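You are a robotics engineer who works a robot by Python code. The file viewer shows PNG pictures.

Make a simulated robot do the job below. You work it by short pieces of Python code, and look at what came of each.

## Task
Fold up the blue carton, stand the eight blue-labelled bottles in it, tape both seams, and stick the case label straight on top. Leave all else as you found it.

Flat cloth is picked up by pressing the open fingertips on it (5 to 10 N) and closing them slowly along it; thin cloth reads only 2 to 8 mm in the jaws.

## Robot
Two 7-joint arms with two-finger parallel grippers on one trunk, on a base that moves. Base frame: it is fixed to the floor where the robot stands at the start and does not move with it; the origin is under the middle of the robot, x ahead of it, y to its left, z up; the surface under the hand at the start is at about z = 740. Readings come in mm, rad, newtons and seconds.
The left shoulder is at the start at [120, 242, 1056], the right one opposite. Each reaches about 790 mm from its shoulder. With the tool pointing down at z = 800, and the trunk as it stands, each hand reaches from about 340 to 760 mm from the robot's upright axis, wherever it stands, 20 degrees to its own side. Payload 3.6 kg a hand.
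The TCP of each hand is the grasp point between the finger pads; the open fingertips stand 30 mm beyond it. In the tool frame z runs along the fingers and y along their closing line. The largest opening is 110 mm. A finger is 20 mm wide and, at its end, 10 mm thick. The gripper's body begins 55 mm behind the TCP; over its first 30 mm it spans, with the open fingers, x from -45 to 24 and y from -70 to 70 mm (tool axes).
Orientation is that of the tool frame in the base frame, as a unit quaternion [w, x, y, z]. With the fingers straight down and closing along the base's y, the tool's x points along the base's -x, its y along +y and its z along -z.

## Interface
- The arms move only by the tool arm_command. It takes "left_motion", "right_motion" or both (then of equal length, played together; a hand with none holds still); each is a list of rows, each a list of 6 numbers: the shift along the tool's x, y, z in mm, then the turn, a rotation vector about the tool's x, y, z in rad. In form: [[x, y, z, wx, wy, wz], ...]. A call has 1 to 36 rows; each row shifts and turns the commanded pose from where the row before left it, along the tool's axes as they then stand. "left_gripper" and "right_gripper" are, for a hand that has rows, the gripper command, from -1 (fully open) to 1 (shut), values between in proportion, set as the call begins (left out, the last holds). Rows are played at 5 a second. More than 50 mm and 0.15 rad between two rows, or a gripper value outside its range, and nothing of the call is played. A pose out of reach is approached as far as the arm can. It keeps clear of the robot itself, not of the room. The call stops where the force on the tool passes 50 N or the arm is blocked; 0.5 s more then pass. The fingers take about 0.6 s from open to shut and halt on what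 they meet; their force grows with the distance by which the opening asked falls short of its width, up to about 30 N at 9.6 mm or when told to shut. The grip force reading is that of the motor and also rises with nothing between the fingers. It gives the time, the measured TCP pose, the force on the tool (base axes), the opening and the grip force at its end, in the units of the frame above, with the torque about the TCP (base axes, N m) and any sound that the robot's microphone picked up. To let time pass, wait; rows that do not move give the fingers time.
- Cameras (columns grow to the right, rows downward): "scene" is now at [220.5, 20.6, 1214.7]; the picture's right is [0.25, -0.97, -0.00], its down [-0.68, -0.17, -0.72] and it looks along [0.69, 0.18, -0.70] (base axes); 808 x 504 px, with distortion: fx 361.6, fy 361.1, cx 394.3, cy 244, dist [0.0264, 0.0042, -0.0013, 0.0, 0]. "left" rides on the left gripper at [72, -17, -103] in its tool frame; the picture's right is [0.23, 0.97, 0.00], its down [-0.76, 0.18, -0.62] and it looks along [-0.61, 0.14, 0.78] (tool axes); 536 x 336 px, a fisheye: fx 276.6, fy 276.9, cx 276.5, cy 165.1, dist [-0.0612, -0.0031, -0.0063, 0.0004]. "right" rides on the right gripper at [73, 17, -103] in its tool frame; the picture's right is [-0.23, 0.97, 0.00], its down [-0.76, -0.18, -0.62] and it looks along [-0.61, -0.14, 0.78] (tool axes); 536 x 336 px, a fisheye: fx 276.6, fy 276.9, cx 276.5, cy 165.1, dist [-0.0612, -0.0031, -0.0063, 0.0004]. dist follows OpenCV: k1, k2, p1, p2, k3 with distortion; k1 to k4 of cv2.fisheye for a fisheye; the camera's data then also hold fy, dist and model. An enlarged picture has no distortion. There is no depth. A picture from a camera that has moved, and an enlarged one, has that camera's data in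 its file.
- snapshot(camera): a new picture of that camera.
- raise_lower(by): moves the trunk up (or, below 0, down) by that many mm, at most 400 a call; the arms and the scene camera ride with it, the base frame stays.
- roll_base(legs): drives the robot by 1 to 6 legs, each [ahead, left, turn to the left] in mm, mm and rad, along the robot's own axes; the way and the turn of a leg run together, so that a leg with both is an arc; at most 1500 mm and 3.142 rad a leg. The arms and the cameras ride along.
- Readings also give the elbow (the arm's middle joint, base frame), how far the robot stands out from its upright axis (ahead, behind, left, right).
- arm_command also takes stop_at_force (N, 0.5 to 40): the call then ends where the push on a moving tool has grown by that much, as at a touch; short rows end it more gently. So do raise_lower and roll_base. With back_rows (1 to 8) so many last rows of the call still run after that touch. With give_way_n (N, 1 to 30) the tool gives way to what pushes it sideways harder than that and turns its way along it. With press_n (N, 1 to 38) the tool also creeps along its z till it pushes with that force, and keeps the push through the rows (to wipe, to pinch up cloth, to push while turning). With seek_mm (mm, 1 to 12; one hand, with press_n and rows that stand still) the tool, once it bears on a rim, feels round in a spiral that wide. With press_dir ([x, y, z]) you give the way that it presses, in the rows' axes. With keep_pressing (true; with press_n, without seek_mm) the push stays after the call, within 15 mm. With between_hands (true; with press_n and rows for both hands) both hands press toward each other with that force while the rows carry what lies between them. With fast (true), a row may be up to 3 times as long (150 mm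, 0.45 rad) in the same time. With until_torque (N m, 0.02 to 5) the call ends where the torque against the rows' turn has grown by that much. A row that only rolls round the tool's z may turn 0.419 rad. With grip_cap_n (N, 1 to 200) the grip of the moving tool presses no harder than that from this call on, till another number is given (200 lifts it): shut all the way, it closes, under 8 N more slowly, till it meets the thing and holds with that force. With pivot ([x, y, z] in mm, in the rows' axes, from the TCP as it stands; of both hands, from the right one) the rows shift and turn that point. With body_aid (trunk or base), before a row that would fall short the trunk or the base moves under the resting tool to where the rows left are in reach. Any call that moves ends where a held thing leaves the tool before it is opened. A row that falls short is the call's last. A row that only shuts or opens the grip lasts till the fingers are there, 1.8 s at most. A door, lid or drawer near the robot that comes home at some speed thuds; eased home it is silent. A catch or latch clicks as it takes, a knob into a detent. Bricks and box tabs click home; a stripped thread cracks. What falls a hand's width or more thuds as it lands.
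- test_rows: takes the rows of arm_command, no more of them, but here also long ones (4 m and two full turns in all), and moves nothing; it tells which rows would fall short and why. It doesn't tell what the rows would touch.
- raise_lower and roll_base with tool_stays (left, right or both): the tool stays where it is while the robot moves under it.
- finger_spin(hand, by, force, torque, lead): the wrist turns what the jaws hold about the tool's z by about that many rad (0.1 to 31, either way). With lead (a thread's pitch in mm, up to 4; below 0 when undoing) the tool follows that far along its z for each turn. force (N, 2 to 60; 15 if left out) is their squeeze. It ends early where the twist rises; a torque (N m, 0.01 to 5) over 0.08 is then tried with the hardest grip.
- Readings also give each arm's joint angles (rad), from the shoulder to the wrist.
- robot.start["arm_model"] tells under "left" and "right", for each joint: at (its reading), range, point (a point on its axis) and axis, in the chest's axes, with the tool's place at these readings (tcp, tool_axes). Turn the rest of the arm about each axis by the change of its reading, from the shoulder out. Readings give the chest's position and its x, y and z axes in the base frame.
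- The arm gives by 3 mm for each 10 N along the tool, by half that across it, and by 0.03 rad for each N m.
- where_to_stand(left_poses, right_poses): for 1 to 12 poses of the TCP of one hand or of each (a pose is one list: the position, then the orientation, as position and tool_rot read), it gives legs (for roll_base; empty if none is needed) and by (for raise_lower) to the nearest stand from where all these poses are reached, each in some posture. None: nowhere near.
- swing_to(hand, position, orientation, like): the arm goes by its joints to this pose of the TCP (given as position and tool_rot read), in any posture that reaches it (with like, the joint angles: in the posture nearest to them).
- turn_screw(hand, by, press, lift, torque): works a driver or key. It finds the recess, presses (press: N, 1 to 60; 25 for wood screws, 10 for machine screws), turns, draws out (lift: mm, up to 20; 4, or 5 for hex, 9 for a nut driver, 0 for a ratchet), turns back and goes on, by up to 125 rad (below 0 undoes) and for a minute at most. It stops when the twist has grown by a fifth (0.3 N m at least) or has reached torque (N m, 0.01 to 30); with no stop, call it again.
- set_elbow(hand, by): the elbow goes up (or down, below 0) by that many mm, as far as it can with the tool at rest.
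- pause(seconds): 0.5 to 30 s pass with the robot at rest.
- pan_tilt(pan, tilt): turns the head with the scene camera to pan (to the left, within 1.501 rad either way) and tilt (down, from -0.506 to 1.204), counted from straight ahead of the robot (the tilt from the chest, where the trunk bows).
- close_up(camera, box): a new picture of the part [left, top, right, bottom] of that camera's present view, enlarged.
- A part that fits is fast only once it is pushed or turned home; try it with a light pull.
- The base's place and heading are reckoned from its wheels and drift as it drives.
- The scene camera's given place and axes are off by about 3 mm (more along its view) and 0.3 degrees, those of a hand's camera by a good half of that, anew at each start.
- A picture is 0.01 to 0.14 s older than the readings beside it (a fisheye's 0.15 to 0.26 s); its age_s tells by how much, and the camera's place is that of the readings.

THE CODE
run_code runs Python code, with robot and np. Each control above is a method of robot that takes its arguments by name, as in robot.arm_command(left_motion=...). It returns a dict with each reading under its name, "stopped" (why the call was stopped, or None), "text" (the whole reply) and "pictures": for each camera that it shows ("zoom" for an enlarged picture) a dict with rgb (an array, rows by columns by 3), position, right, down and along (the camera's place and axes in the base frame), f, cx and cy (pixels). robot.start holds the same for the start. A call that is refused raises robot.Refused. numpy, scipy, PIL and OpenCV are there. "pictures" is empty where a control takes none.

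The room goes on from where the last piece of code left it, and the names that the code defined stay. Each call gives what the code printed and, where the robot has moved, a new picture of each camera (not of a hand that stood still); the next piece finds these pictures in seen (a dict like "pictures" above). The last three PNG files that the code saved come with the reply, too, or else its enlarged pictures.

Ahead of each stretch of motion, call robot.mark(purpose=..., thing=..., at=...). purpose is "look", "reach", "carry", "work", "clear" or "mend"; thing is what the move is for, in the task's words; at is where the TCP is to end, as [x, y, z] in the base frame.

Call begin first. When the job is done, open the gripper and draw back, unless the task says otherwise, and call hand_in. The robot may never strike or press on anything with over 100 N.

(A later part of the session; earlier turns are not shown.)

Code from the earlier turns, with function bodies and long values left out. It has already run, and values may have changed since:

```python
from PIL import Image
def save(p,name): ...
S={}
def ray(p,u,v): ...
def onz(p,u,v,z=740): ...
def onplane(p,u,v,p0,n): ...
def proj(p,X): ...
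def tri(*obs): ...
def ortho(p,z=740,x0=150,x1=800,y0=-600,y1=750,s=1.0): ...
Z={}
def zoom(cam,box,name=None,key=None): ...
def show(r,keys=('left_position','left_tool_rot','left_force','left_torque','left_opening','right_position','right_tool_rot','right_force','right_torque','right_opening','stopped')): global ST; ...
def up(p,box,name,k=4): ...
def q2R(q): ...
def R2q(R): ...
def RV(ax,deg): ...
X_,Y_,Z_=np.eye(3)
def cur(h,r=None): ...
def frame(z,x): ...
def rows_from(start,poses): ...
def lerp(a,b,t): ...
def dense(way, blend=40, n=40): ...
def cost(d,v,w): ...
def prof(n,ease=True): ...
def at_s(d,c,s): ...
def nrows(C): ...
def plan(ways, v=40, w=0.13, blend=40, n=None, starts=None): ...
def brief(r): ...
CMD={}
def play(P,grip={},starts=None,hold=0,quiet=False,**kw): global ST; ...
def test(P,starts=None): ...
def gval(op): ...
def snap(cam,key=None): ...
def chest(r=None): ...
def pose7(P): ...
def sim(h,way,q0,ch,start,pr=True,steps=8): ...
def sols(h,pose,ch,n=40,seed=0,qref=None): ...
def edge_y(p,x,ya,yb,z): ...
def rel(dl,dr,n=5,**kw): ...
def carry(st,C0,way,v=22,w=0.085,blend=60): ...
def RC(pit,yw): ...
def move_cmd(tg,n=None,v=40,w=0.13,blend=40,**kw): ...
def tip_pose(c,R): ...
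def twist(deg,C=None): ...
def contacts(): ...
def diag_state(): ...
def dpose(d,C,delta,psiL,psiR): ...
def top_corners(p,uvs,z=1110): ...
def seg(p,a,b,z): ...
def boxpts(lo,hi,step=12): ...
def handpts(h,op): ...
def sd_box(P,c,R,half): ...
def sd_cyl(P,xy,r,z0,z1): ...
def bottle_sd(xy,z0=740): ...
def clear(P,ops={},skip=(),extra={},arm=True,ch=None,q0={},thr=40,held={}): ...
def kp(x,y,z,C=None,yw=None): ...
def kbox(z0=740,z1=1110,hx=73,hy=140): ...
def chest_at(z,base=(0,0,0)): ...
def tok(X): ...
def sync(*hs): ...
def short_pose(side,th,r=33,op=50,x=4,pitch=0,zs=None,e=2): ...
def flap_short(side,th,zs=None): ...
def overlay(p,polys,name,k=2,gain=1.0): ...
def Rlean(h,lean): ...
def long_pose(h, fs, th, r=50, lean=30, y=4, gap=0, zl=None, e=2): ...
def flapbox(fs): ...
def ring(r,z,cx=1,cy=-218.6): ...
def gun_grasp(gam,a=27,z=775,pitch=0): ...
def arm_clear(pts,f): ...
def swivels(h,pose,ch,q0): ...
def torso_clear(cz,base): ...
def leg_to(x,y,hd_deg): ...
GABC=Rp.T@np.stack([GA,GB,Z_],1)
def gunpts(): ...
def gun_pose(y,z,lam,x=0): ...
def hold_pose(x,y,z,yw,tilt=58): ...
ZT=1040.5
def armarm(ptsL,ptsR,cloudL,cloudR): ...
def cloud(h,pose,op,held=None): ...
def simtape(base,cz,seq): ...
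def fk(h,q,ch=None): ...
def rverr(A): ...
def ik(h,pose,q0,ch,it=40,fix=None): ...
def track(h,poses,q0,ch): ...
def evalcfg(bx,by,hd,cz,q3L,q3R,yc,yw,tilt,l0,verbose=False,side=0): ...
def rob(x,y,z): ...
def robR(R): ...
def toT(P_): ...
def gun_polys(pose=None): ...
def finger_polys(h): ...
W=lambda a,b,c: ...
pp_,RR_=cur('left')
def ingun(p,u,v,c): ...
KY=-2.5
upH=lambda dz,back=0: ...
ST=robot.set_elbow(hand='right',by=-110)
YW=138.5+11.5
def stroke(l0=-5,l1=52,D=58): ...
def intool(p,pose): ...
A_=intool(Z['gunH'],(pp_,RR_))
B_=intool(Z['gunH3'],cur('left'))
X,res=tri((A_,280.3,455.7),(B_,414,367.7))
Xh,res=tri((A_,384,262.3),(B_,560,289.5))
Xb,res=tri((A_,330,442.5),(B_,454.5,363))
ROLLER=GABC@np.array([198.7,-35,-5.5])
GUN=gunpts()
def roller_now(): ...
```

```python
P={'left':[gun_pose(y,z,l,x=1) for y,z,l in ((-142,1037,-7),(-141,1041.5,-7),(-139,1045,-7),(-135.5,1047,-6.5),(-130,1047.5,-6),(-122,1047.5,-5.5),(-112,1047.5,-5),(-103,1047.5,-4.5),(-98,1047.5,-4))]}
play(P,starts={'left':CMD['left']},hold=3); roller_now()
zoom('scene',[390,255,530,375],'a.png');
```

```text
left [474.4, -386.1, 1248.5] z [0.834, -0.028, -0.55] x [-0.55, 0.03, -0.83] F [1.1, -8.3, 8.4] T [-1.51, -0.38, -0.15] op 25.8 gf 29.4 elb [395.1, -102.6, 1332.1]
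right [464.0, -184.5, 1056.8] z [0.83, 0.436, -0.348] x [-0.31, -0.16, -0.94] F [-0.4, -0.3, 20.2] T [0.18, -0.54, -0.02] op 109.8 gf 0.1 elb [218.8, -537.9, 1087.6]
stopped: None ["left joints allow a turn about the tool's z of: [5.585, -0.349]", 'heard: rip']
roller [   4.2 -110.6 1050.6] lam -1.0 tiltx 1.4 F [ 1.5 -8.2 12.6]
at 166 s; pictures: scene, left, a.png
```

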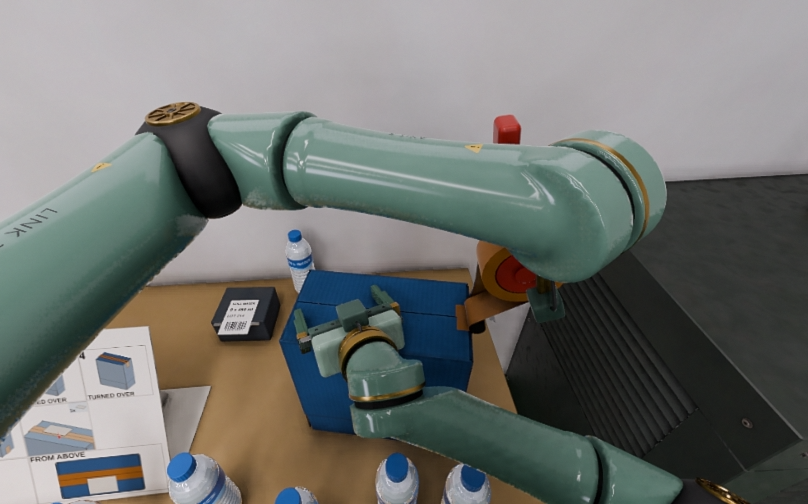

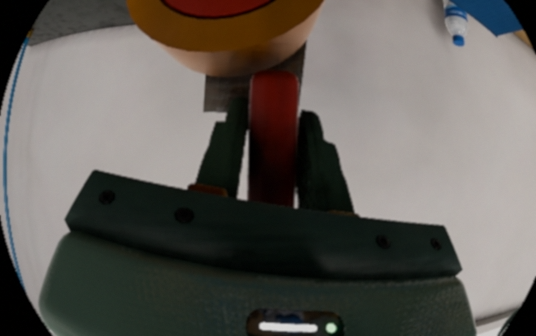

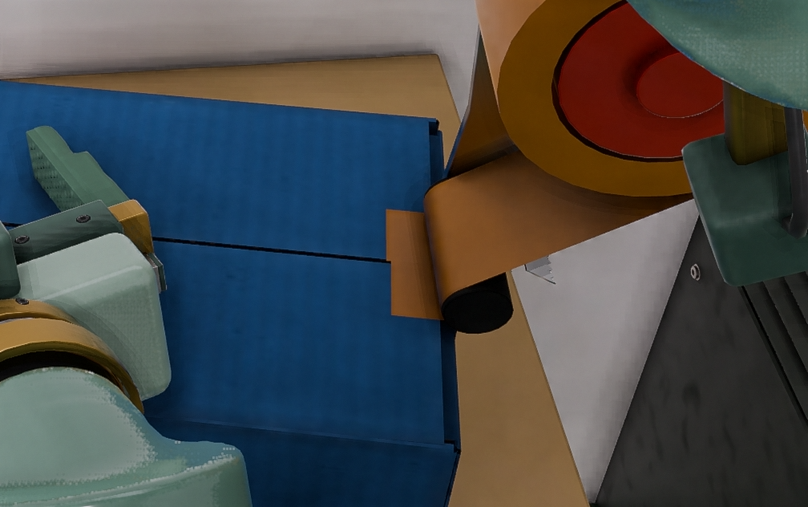

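```python
p=zoom('scene',[440,285,520,350],'a.png','n1')
def nose(p,u,v,xk=-25.8+2):
    X=onplane(p,u,v,kp(xk,0,0),RV(Z_,KY)@X_); return tok(X)
overlay(p,gun_polys(),'b.png',k=1)
```

```text
at 166 s; pictures: a.png, b.png
```

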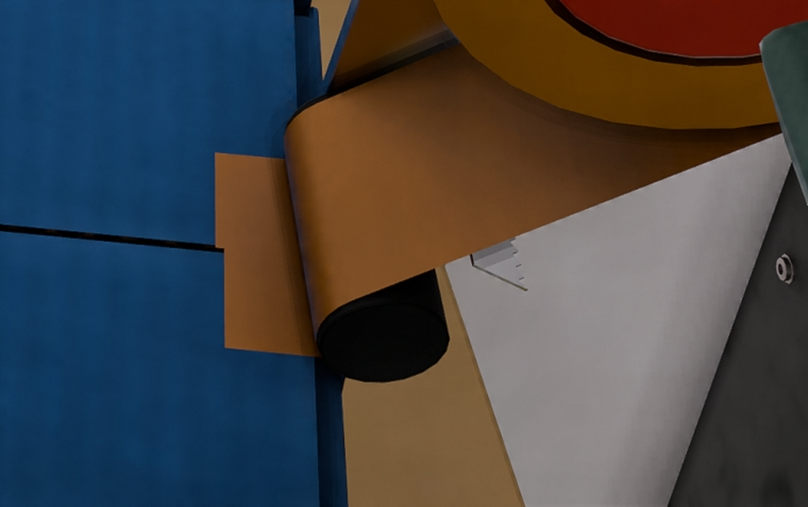

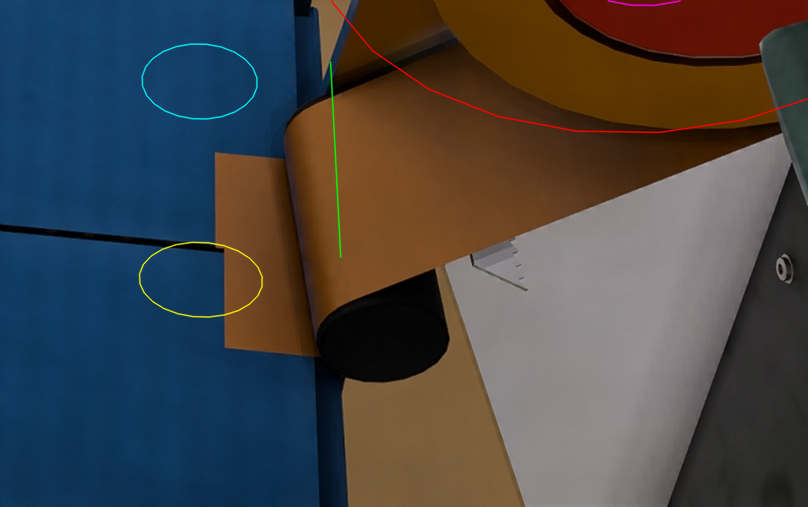

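```python
robot.mark(purpose='mend', thing='tape gun', at=gun_pose(-130,1053,-4)[0].tolist())
P={'left':[gun_pose(y,z,l,x=1) for y,z,l in ((-104,1048.5,-4),(-112,1050,-4),(-120,1051.5,-4),(-126,1052.5,-4),(-130,1053,-4))]}
play(P,starts={'left':CMD['left']},hold=4); roller_now()
p=zoom('scene',[440,285,520,350],None,'n1'); overlay(p,gun_polys(),'a.png',k=1)
Image.fromarray(np.hstack([S['g1']['rgb'],snap('left')['rgb']])).save('b.png')
```

```text
left [475.4, -412.7, 1248.6] z [0.823, 0.008, -0.568] x [-0.57, 0.07, -0.82] F [-0.6, -0.2, -4.6] T [0.08, 0.01, 0.0] op 21.7 gf 29.9 elb [387.6, -134.0, 1332.7]
right [464.2, -183.2, 1057.5] z [0.83, 0.436, -0.348] x [-0.31, -0.16, -0.94] F [-1.0, -0.2, 21.6] T [0.19, -0.5, 0.01] op 109.8 gf 0.0 elb [221.2, -537.5, 1089.2]
stopped: None ["left joints allow a turn about the tool's z of: [5.585, -0.349]"]
roller [   1.4 -126.8 1052.8] lam -4.0 tiltx 0.1 F [-0.6 -0.2 -0.4]
at 168 s; pictures: scene, left, a.png, b.png
```

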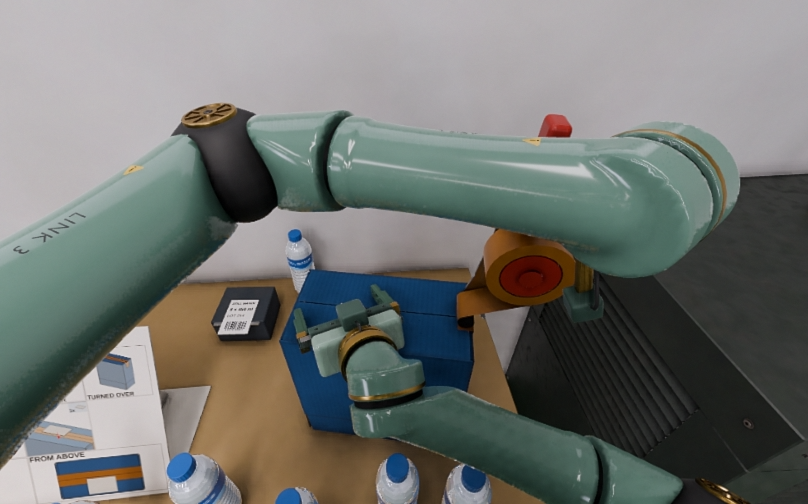

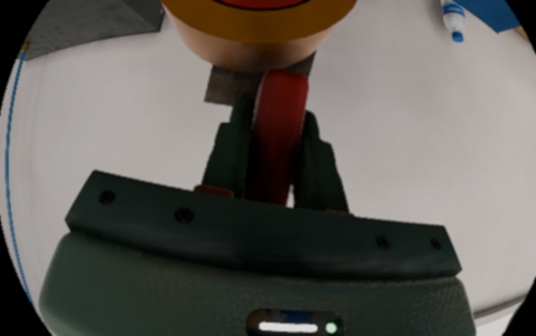

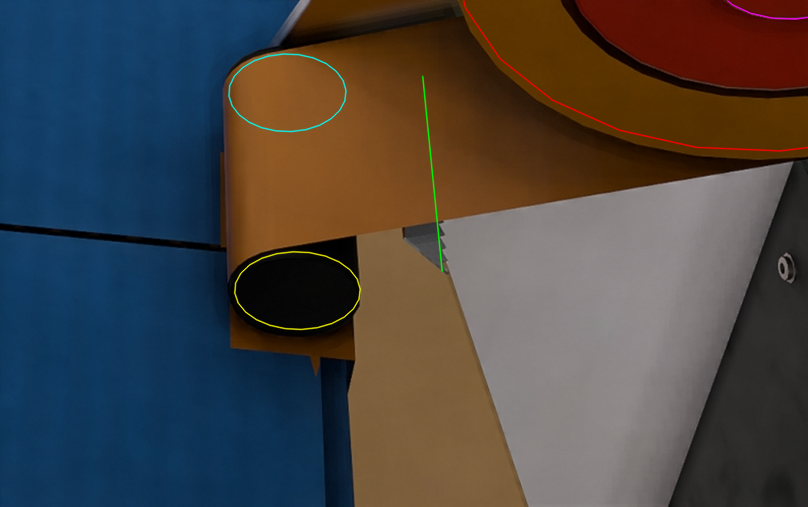

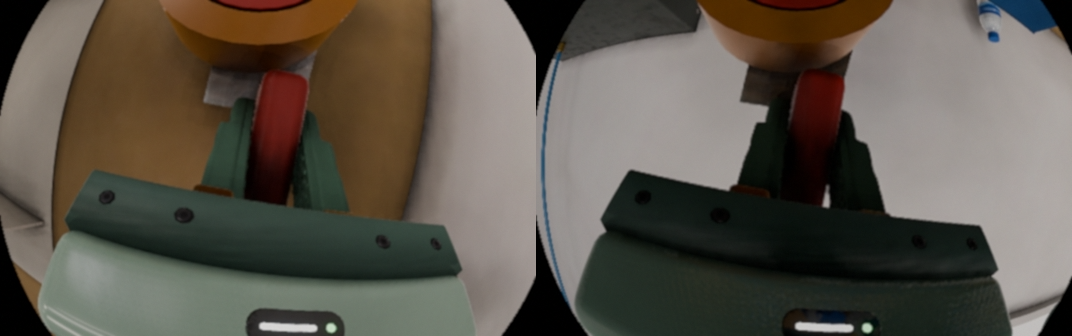

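```python
robot.mark(purpose='work', thing='tape on the bottom seam', at=gun_pose(150,ZT-60,50)[0].tolist())
P={'left':[gun_pose(y,z,l,x=0.5) for y,z,l in ((-130,1050.5,-3),(-129,1048,-1.5),(-125,1047,0),(-117,1046.5,2),(-107,1046.5,4),(-97,1046.5,5.5),(-90,1046.5,6.5),(-87,1046.5,7))]}
Q,PT,E,mg,dq=track('left',P['left'],ST['left_joint angles'],chest()); pR=fk('right',ST['right_joint angles'])[2]
d_=armarm(PT[-1],pR,cloud('left',P['left'][-1],22,GUN),cloud('right',cur('right'),110)); print(d_,Q[-1].round(2).tolist()); r=test(P)
if min(d_)>20 and 'every' in r['text']:
    play(P,starts={'left':CMD['left']},hold=3); roller_now()
    zoom('scene',[390,255,530,375],'a.png')
```

```text
[142, 132, 81, 40] [1.62, 0.31, -1.41, 2.07, 1.52, -2.34, 2.61]
every row is in reach
left [479.0, -331.8, 1252.0] z [0.821, -0.111, -0.56] x [-0.57, -0.09, -0.82] F [0.4, -1.1, 11.9] T [0.0, 0.05, 0.0] op 21.7 gf 30.3 elb [399.9, -34.6, 1311.2]
right [465.4, -182.2, 1058.2] z [0.83, 0.436, -0.348] x [-0.31, -0.16, -0.94] F [0.3, -0.4, 21.2] T [0.16, -0.45, -0.06] op 109.8 gf 0.0 elb [220.0, -537.0, 1084.6]
stopped: None ["left joints allow a turn about the tool's z of: [5.585, -0.349]", 'heard: rip']
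roller [   3.   -86.4 1050.5] lam 7.6 tiltx 0.4 F [ 0.4 -1.1 16.1]
at 170 s; pictures: scene, left, a.png
```

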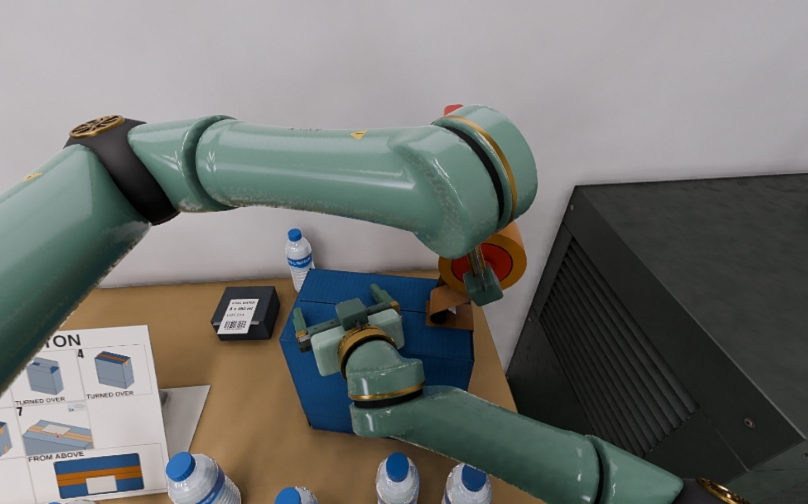

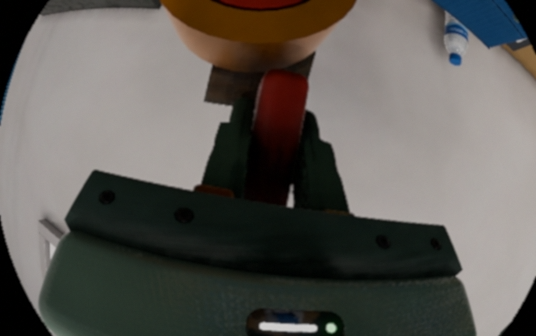

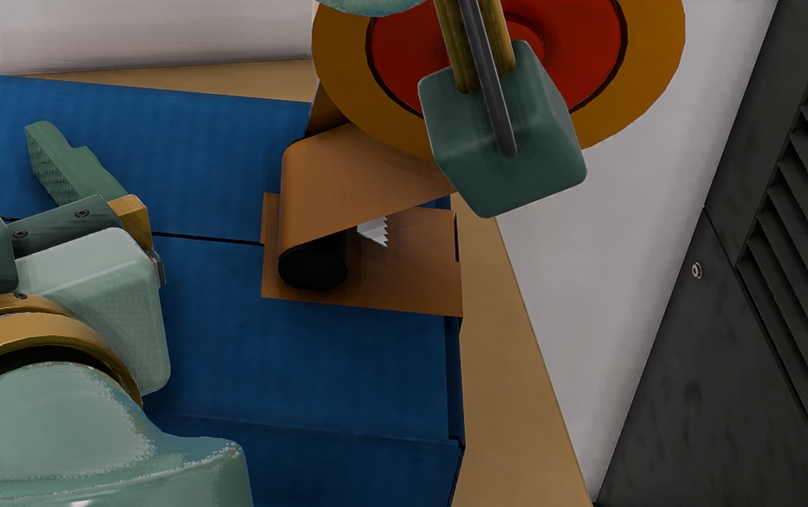

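```python
H2=hold_pose(-55,-5,ZT,5,68)
mid=hold_pose(-50,45,ZT+8,16,68)
way={'right':[upH(4),mid,(H2[0]+[0,0,7],H2[1]),(H2[0]+[0,0,-10],H2[1])]}
P=plan(way,starts={'right':CMD['right']},v=14,w=0.06,blend=5)
Q,PT,E,mg,dq=track('right',P['right'],ST['right_joint angles'],chest()); print(Q[-1].round(2).tolist(),PT[-1][3],E,mg,len(Q))
pL=fk('left',ST['left_joint angles'])[2]; cl=cloud('left',cur('left'),22,GUN)
print([armarm(pL,PT[i],cl,cloud('right',P['right'][i],110)) for i in range(0,len(Q),2)])
clear(P,thr=80); r=test(P)
SK=[gun_pose(y,ZT+11.5,l) for y,l in zip(np.linspace(-87,130,8),(7,10,12,15,20,28,38,46))]+[gun_pose(YW,z,l) for z,l in ((ZT,52),(ZT-30,52),(ZT-62,52),(ZT-62,40),(ZT-62,30))]
Q2,PT2,E,mg,dq=track('left',SK,ST['left_joint angles'],chest()); print(E,mg,dq)
for i in range(len(SK)): print(Q2[i].round(1).tolist(),PT2[i][3],armarm(PT2[i],PT[-1],cloud('left',SK[i],22,GUN),cloud('right',H2,110)))
clear({'left':SK},held={'left':GUN},thr=80); test({'left':SK});
```

```text
[0.5, -0.05, -1.31, 1.85, -0.1, -1.75, 1.61] [ 144.8 -509.8 1032. ] 0.2497689476907383 0.3182410236749854 11
[[143, 132, 81, 40], [136, 128, 86, 51], [143, 139, 105, 54], [150, 145, 115, 42], [154, 150, 116, 23], [169, 165, 127, 20]]
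right q end [0.5, -0.05, -1.31, 1.85, -0.1, -1.75, 1.61] ik err 0.2 rows 11
   ('right', 'cam', 'b_r2') (50.6, 10)
every row is in reach
0.10682717025190218 0.03480877306474284 0.6078986095775947
[1.6, 0.3, -1.4, 2.1, 1.5, -2.3, 2.6] [ 397.   -38.6 1316.1] [170, 157, 130, 18]
[1.6, 0.5, -1.4, 2.2, 1.5, -2.3, 2.6] [ 391.5    8.7 1305.5] [166, 154, 116, 17]
[1.6, 0.6, -1.3, 2.3, 1.5, -2.2, 2.5] [ 379.6   51.5 1295.9] [166, 154, 113, 23]
[1.5, 0.8, -1.2, 2.4, 1.4, -2.1, 2.4] [ 357.1   99.8 1284.4] [173, 162, 118, 43]
[1.4, 1.0, -1.1, 2.4, 1.3, -1.8, 2.2] [ 315.1  157.  1274.5] [191, 179, 131, 27]
[1.2, 1.3, -1.0, 2.5, 1.2, -1.4, 2.0] [ 240.3  218.3 1280.8] [208, 181, 157, 27]
[1.1, 1.6, -1.0, 2.4, 1.0, -0.8, 1.9] [ 153.6  253.6 1318.9] [208, 181, 194, 39]
[1.0, 1.8, -1.1, 2.3, 0.9, -0.3, 1.8] [ 107.7  258.2 1349. ] [208, 181, 221, 65]
[1.0, 1.9, -1.2, 2.2, 0.8, -0.0, 1.7] [  97.   257.8 1356. ] [208, 181, 237, 85]
[1.3, 1.8, -1.6, 2.2, 0.7, -0.0, 1.7] [  98.2  260.9 1325.3] [208, 181, 236, 89]
[1.7, 1.8, -2.0, 2.1, 0.6, -0.0, 1.7] [  99.3  260.9 1296.1] [208, 181, 237, 90]
[1.7, 1.7, -1.9, 2.3, 0.7, -0.4, 1.8] [ 114.5  260.  1300.2] [208, 181, 218, 70]
[1.7, 1.6, -1.8, 2.4, 0.8, -0.8, 1.9] [ 145.8  255.4 1302.7] [208, 181, 191, 53]
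left q end [1.68, 1.64, -1.82, 2.39, 0.77, -0.76, 1.86] ik err 0.1 rows 13
every row is in reach
at 170 s; pictures: scene
```

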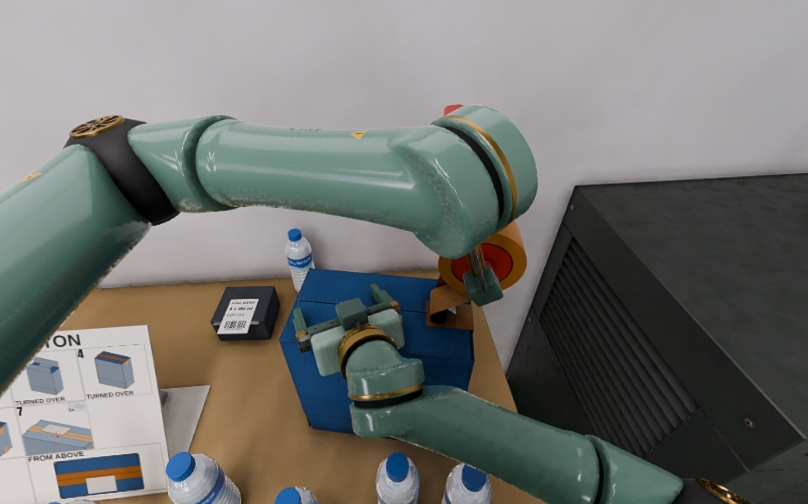

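```python
play(P,starts={'right':CMD['right']},hold=3); roller_now(); print(ST['left_joint angles'],ST['right_joint angles'])
zoom('scene',[270,245,530,405],'a.png');
```

```text
left [478.9, -332.2, 1252.0] z [0.823, -0.111, -0.558] x [-0.57, -0.09, -0.82] F [-0.1, -1.1, 12.5] T [-0.07, 0.05, 0.01] op 21.7 gf 29.8 elb [402.6, -33.6, 1312.5]
right [404.5, -241.1, 1058.7] z [0.938, 0.041, -0.345] x [-0.35, -0.01, -0.94] F [0.3, -0.2, 21.9] T [-0.3, -0.58, -0.03] op 109.8 gf 0.0 elb [142.8, -508.6, 1033.1]
stopped: None ["right joints allow a turn about the tool's z of: [0.524, -4.189]"]
roller [   3.5  -86.  1050.5] lam 7.4 tiltx 0.6 F [-0.1 -1.1 16.7]
[1.623, 0.323, -1.401, 2.079, 1.522, -2.344, 2.609] [0.489, -0.047, -1.314, 1.862, -0.141, -1.742, 1.613]
at 173 s; pictures: scene, right, a.png
```

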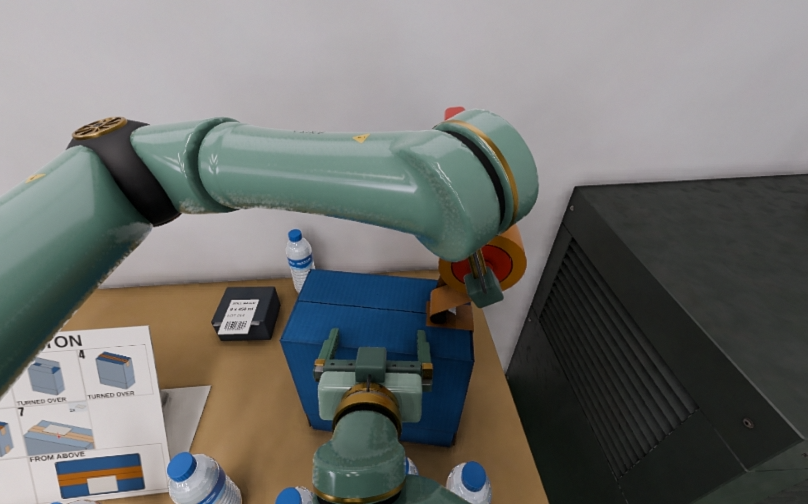

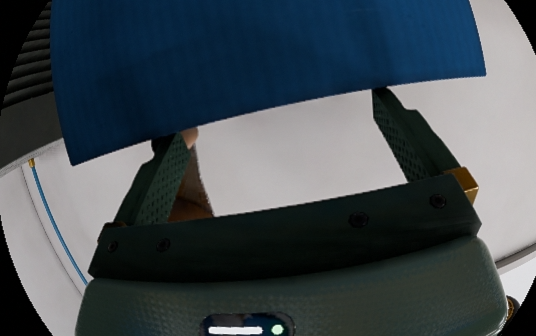

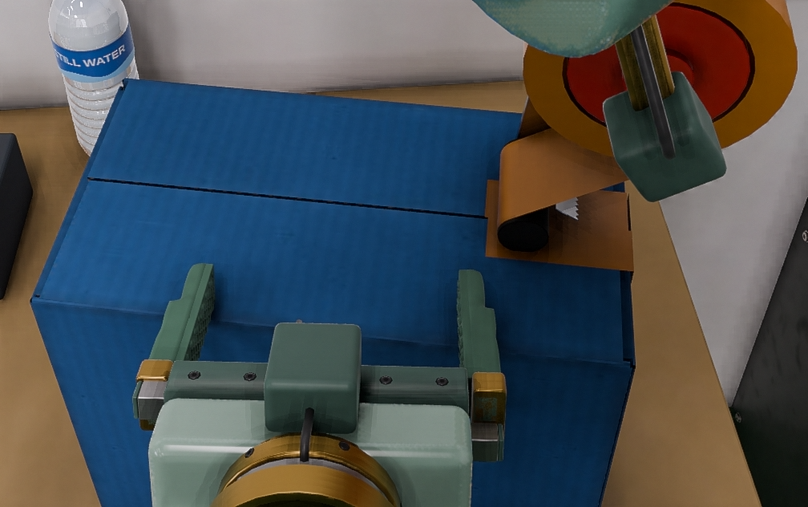

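```python
p=zoom('scene',[270,245,530,405],None,'t15')
print(tok(onz(p,91,179,1040.5)),tok(onz(p,486,217,1040.5)),tok(onz(p,487,180,1040.5)),tok(onz(p,486,257,1040.5)),tok(onz(p,31,299,1039)),tok(onz(p,124,80,1039)))
ys=np.r_[-87+np.cumsum([4,8]+[12]*15+[8,4])]
P={'left':[gun_pose(y,1046.8,np.interp(y,[-87,0,60,117],[7,10,18,34]),x=np.interp(y,[-87,-30],[0.5,-0.7])) for y in ys]}
print(ys[-1]); r=test(P)
if 'every' in r['text']:
    play(P,starts={'left':CMD['left']},hold=3); roller_now(); print(ST['left_joint angles'])
    zoom('scene',[250,235,510,395],'a.png')
```

```text
[  -2.5  131.3 1040.5] [  -3.7  -69.  1040.5] [  20.1  -68.3 1040.5] [ -27.8  -70.1 1040.5] [ -74.5  136.6 1039. ] [  71.   136.4 1039. ]
117
every row is in reach
left [488.2, -34.5, 1231.0] z [0.81, -0.37, -0.455] x [-0.59, -0.46, -0.67] F [0.0, -0.9, 5.2] T [-0.81, 0.13, 0.03] op 21.7 gf 30.0 elb [147.7, 255.3, 1322.7]
right [404.8, -241.2, 1058.7] z [0.938, 0.038, -0.345] x [-0.35, -0.01, -0.94] F [0.5, 0.2, 22.1] T [-0.25, -0.54, 0.04] op 109.8 gf 0.0 elb [142.8, -508.6, 1033.1]
stopped: None ["left joints allow a turn about the tool's z of: [4.887, -1.047]", 'heard: rip, rip, rip']
roller [  -0.6  114.8 1049.5] lam 35.8 tiltx 0.4 F [ 0.  -0.9  9.4]
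[1.145, 1.653, -1.079, 2.429, 1.005, -0.792, 1.871]
at 178 s; pictures: scene, left, a.png
```

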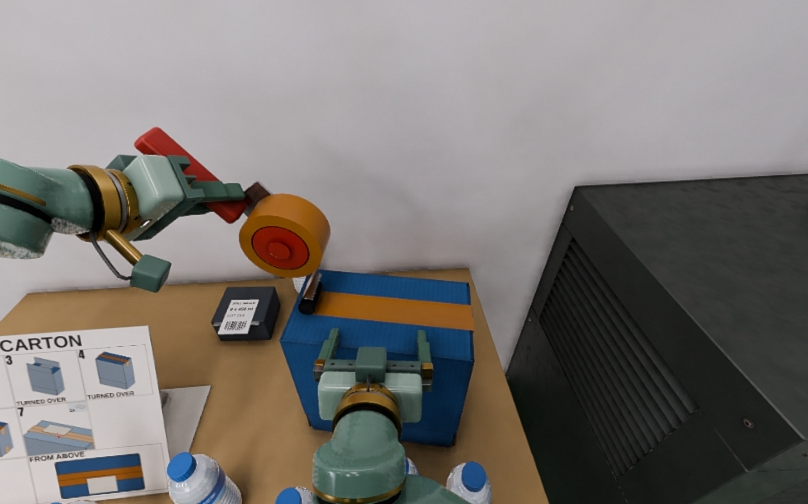

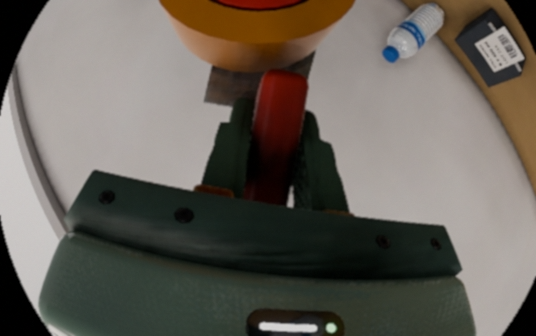

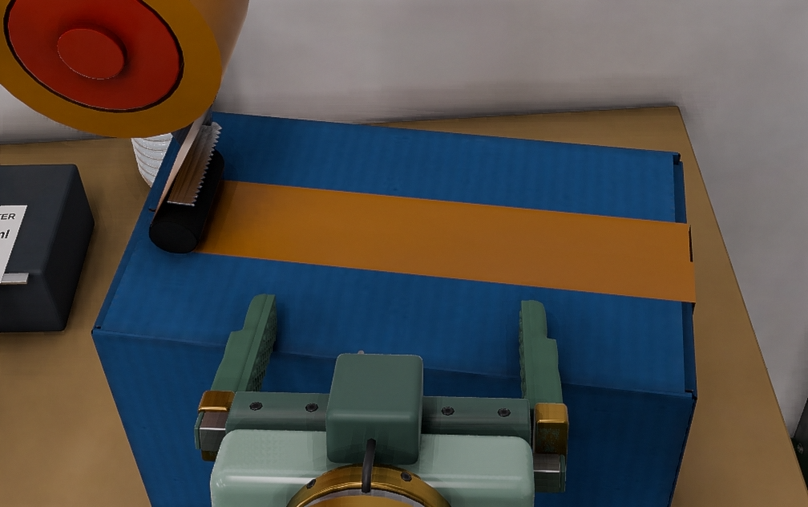

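```python
pts=((120,1046.5,38),(125,1046,43),(130,1045.8,48),(135,1045.3,52),(139.5,1044,55),(143,1041,57),(145,1037,58),(145.3,1030,58),(145,1020,58),(145,1008,58),(145,996,58),(145,986,58),(145,981,58))
P={'left':[gun_pose(y,z,l,x=-1.5) for y,z,l in pts]}
Q,PT,E,mg,dq=track('left',P['left'],ST['left_joint angles'],chest()); print(Q[::2].round(2).tolist(),E,mg,dq)
clear(P,held={'left':GUN},thr=90); r=test(P)
if 'every' in r['text']:
    play({'left':P['left'][:8]},starts={'left':CMD['left']},hold=3); roller_now(); print(ST['left_joint angles'])
    zoom('scene',[220,245,380,365],'a.png')
```

```text
[[1.13, 1.69, -1.11, 2.4, 0.98, -0.68, 1.84], [1.09, 1.81, -1.25, 2.29, 0.85, -0.26, 1.81], [1.09, 1.84, -1.36, 2.19, 0.78, 0.0, 1.77], [1.12, 1.83, -1.46, 2.14, 0.75, 0.12, 1.74], [1.25, 1.81, -1.62, 2.12, 0.8, 0.12, 1.64], [1.44, 1.78, -1.85, 2.09, 0.89, 0.14, 1.49], [1.54, 1.76, -1.99, 2.06, 0.96, 0.17, 1.38]] 0.20640798528814652 0.11224884547146274 0.2168594267544059
left q end [1.54, 1.76, -1.99, 2.06, 0.96, 0.17, 1.38] ik err 0.2 rows 13
   ('left', 'body', 'card') (69.0, 12)
every row is in reach
left [492.9, 67.0, 1168.2] z [0.806, -0.524, -0.277] x [-0.59, -0.69, -0.41] F [0.9, 14.2, 15.7] T [-1.0, 0.07, -0.04] op 22.4 gf 29.8 elb [95.3, 261.9, 1336.5]
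right [403.9, -238.0, 1058.1] z [0.938, 0.038, -0.345] x [-0.35, -0.01, -0.94] F [0.1, 0.7, 21.6] T [-0.19, -0.55, 0.01] op 109.8 gf 0.2 elb [142.8, -508.6, 1033.1]
stopped: None ["left joints allow a turn about the tool's z of: [6.283, -1.745]", 'heard: rip']
roller [   0.5  150.  1038.5] lam 59.9 tiltx 0.7 F [ 0.3 14.2 19.9]
[1.15, 1.838, -1.508, 2.117, 0.759, 0.173, 1.714]
at 180 s; pictures: scene, left, a.png
```

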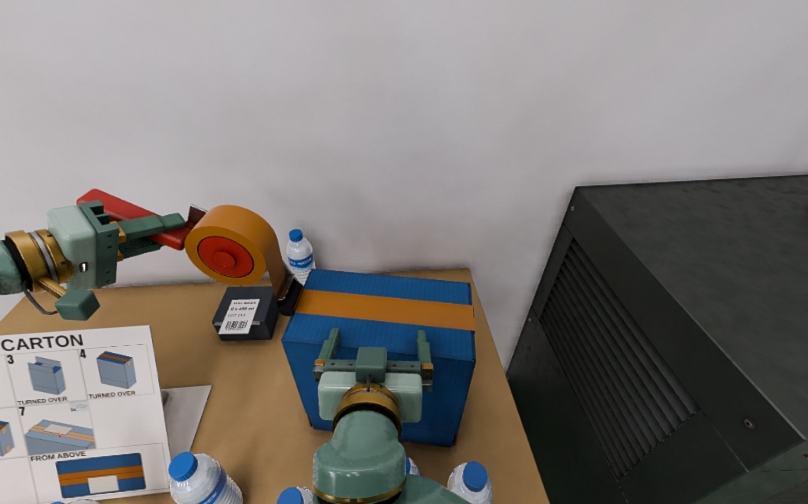

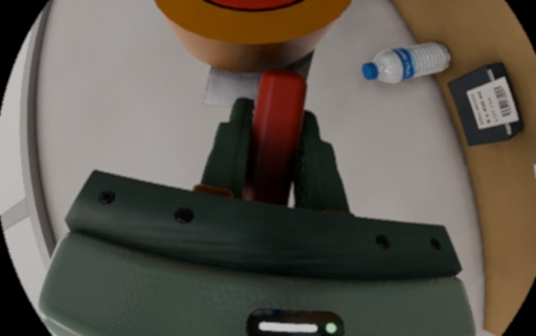

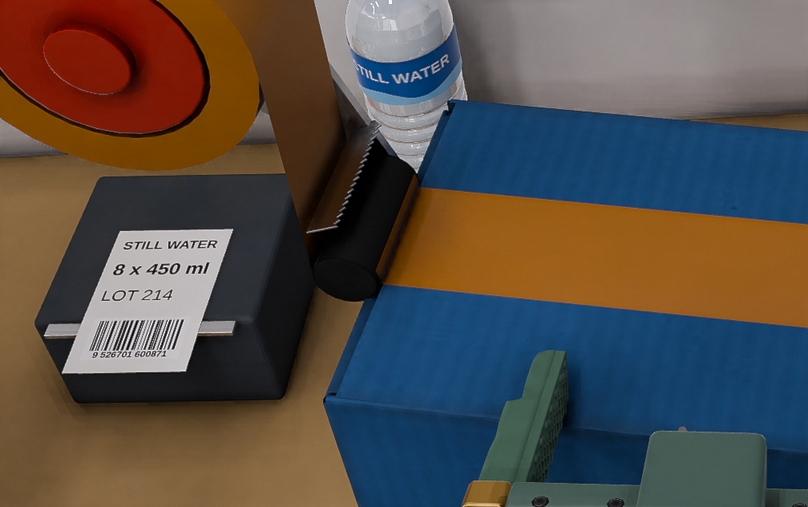

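```python
pts=((148,1033,58),(150.5,1034.5,58),(151.5,1034,58),(151,1031,58),(149.5,1027,58))
P={'left':[gun_pose(y,z,l,x=-1.5) for y,z,l in pts]}
play(P,starts={'left':CMD['left']},hold=3); roller_now()
p=zoom('scene',[240,260,330,340],None,'n2'); overlay(p,gun_polys(),'a.png',k=1)
```

```text
left [493.1, 65.4, 1159.9] z [0.803, -0.512, -0.305] x [-0.6, -0.67, -0.44] F [0.9, 2.3, -3.7] T [0.61, -0.02, -0.01] op 21.9 gf 30.5 elb [95.2, 262.1, 1336.4]
right [404.9, -240.2, 1057.2] z [0.938, 0.038, -0.345] x [-0.35, -0.01, -0.94] F [0.4, -0.7, 23.2] T [-0.2, -0.52, 0.01] op 109.8 gf 0.1 elb [142.8, -508.6, 1033.1]
stopped: None ["left joints allow a turn about the tool's z of: [6.283, -1.745]"]
roller [  -0.5  154.1 1023.6] lam 57.5 tiltx 0.4 F [0.8 2.3 0.5]
at 182 s; pictures: scene, left, a.png
```

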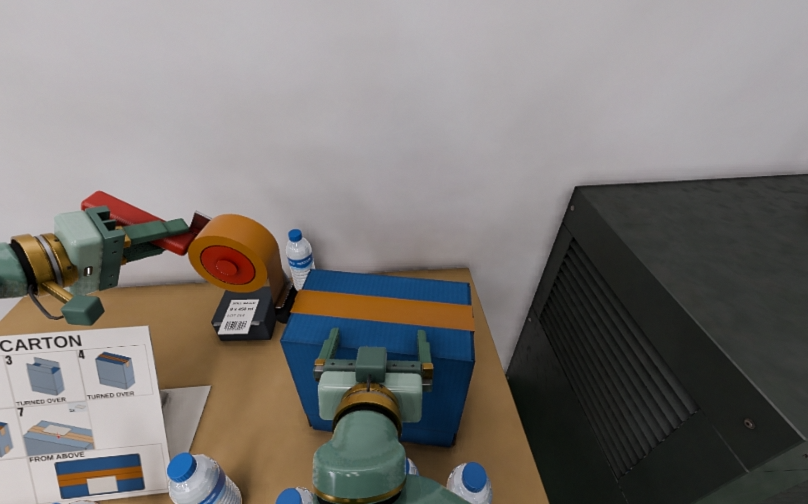

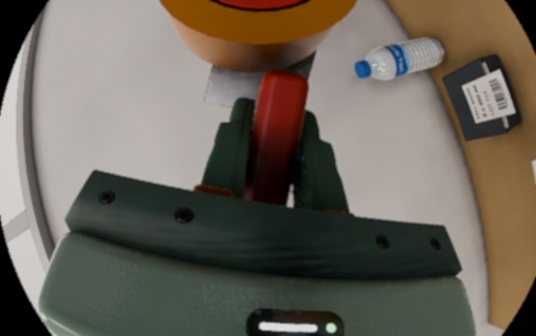

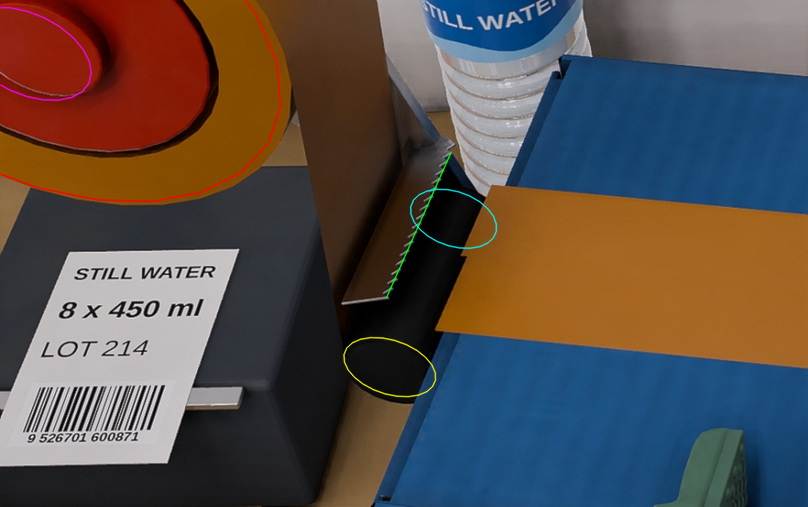

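```python
pts=((147,1026,58),(146.5,1021,58),(146.5,1013,58),(146.5,1005,58),(146.5,997,58),(146.5,990,58),(146.5,985,58))
P={'left':[gun_pose(y,z,l,x=-1.5) for y,z,l in pts]}
play(P,starts={'left':CMD['left']},hold=3); roller_now(); print(ST['left_joint angles'])
p=zoom('scene',[200,240,340,360],None,'n2'); overlay(p,gun_polys(),'a.png',k=1)
```

```text
left [492.2, 62.1, 1116.7] z [0.803, -0.512, -0.307] x [-0.6, -0.67, -0.45] F [0.4, 3.6, -3.6] T [0.89, -0.03, 0.04] op 21.9 gf 30.3 elb [106.2, 259.1, 1308.0]
right [404.8, -239.9, 1057.2] z [0.938, 0.038, -0.345] x [-0.35, -0.01, -0.94] F [0.6, 0.2, 22.2] T [-0.22, -0.57, -0.02] op 109.8 gf 0.0 elb [142.8, -508.6, 1033.1]
stopped: None ["left joints allow a turn about the tool's z of: [6.283, -1.92]", 'heard: rip']
roller [ -1.3 152.2 978.8] lam 56.9 tiltx 0.3 F [0.2 3.6 0.6]
[1.45, 1.777, -1.901, 2.072, 0.976, 0.173, 1.347]
at 184 s; pictures: scene, left, a.png
```

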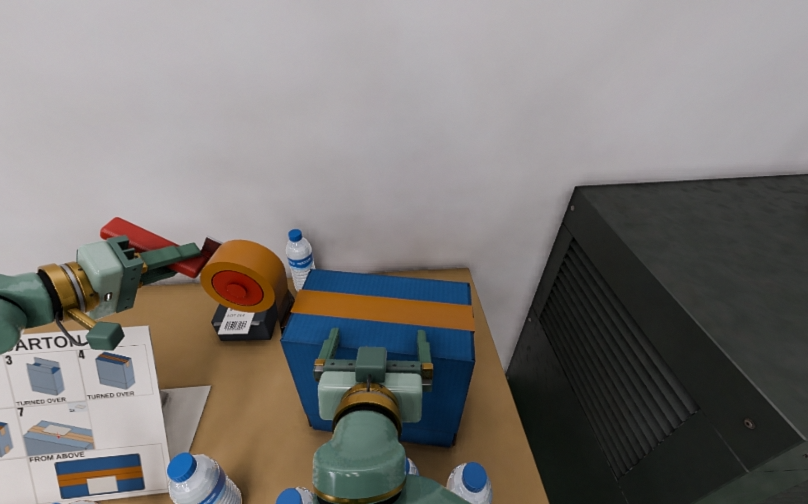

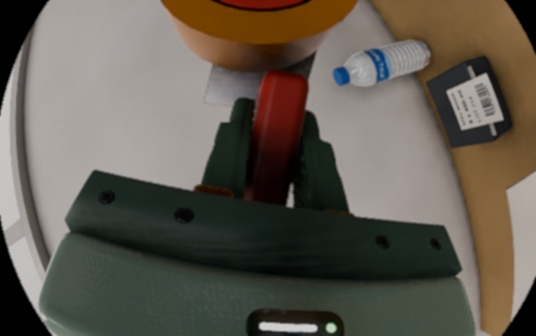

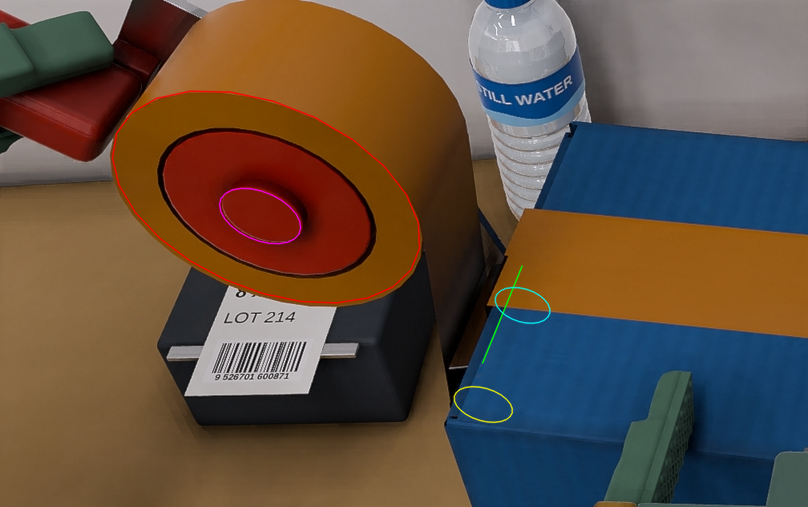

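```python
pts=((146.5,985,55),(146.3,984.5,50),(146,984,45),(146.5,983.5,41),(147.5,983,38))
P={'left':[gun_pose(y,z,l,x=-1.5) for y,z,l in pts]}
r=test(P)
if 'every' in r['text']:
    play(P,starts={'left':CMD['left']},hold=3); roller_now(); print(ST['left_joint angles'])
    p=zoom('scene',[200,230,340,350],'a.png','n2')
```

```text
every row is in reach
left [490.2, 9.8, 1160.7] z [0.809, -0.377, -0.452] x [-0.59, -0.48, -0.65] F [1.2, 5.0, -2.9] T [0.88, 0.02, -0.06] op 22.0 gf 29.9 elb [113.4, 258.3, 1277.7]
right [404.8, -239.8, 1057.2] z [0.938, 0.038, -0.345] x [-0.35, -0.01, -0.94] F [-0.4, 0.2, 22.9] T [-0.25, -0.61, -0.04] op 109.8 gf 0.1 elb [142.0, -508.6, 1031.6]
stopped: None ["left joints allow a turn about the tool's z of: [6.283, -1.571]", 'heard: snap']
roller [ -1.  155.2 981.1] lam 37.1 tiltx 0.4 F [1.  5.  1.3]
[2.079, 1.775, -2.225, 2.332, 0.84, -0.576, 1.656]
at 186 s; pictures: scene, left, a.png
```

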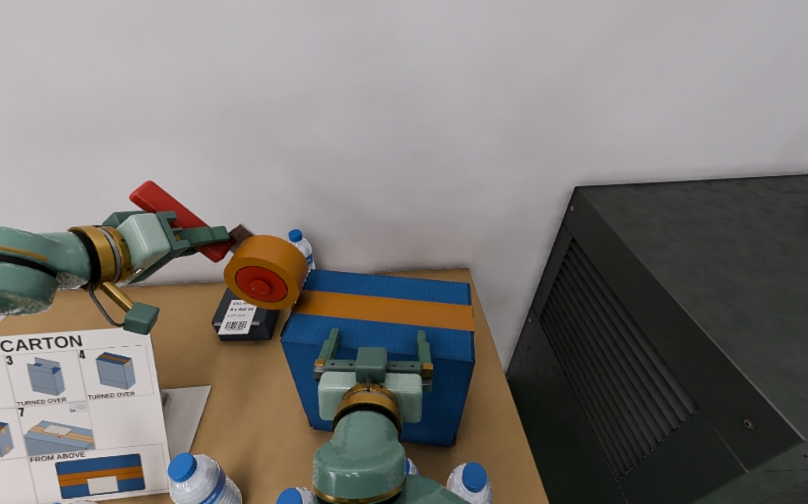

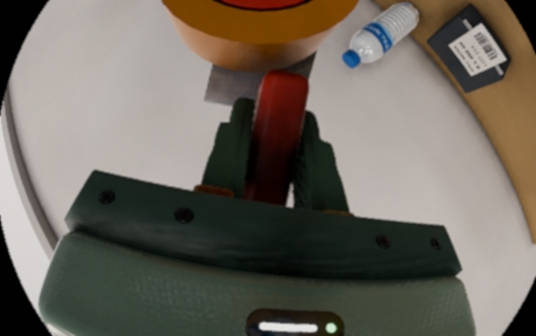

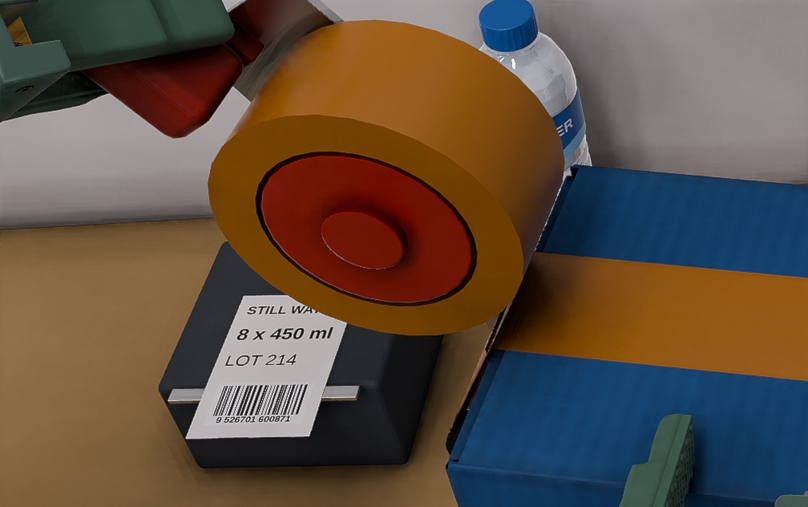

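```python
robot.mark(purpose='clear', thing='tape gun', at=gun_pose(200,1100,15)[0].tolist())
P=plan({'left':[gun_pose(180,988,37),gun_pose(205,1090,25)],'right':[(H2[0]+[0,0,4],H2[1]),(H2[0]+[-25,-10,45],H2[1])]},starts=dict(CMD),v=22,blend=15)
clear(P,held={'left':GUN},thr=60); r=test(P)
if 'every' in r['text']:
    play(P,starts=dict(CMD)); roller_now(); print(ST['left_joint angles'])
    zoom('scene',[180,200,500,400],'a.png')
```

```text
left q end [2.12, 1.7, -1.74, 2.33, 1.51, -1.11, 1.44] ik err 0.2 rows 9
right q end [0.44, -0.08, -1.25, 2.04, -0.05, -1.91, 1.5] ik err 0.2 rows 9
hand-hand 76 at 0
   ('right', 'cam', 'b_r2') (54.3, 0)
right hand would fall short: row 5, 6, 7, 8, 9 (row 5: the arm would meet the robot's body; short by 7.0 mm and 0.0 rad; the last pose is in reach with the trunk moved by 100.0 mm; with body_aid the robot looks for a place from which the rows are in reach)
at 186 s; pictures: scene
```

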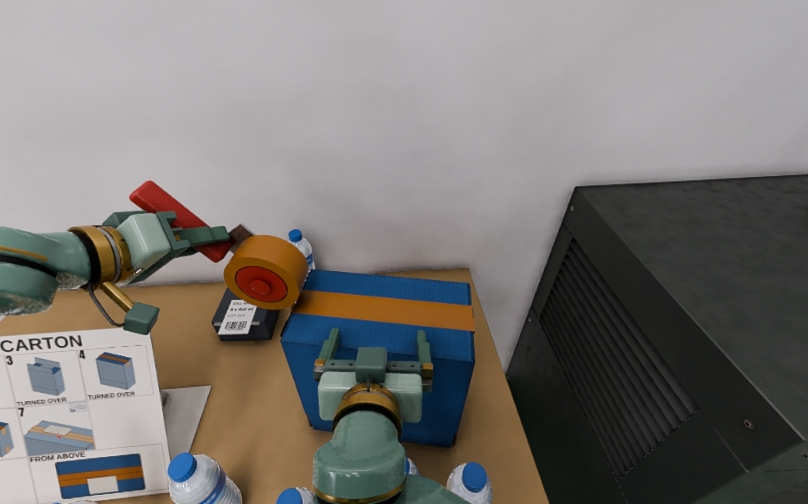

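```python
P=plan({'left':[gun_pose(180,988,37),gun_pose(205,1085,25)]},starts=dict(CMD),v=22,blend=15)
r=test(P)
if 'every' in r['text']:
    play(P,starts=dict(CMD)); roller_now(); print(ST['left_joint angles'])
    zoom('scene',[180,200,400,360],'a.png')
```

```text
every row is in reach
left [490.8, 22.8, 1278.3] z [0.809, -0.279, -0.517] x [-0.59, -0.33, -0.74] F [0.6, -0.1, -5.2] T [0.25, 0.03, 0.01] op 21.9 gf 29.7 elb [130.3, 259.5, 1303.3]
right [404.9, -240.5, 1057.2] z [0.938, 0.038, -0.345] x [-0.35, -0.01, -0.94] F [0.0, 0.8, 23.1] T [-0.22, -0.54, 0.02] op 109.8 gf 0.0 elb [142.0, -508.6, 1031.6]
stopped: None ["left joints allow a turn about the tool's z of: [4.363, -1.571]"]
roller [  -2.3  206.8 1083.7] lam 25.3 tiltx -0.0 F [ 0.6 -0.1 -1. ]
[2.023, 1.717, -1.676, 2.335, 1.491, -1.07, 1.422]
at 188 s; pictures: scene, left, a.png
```

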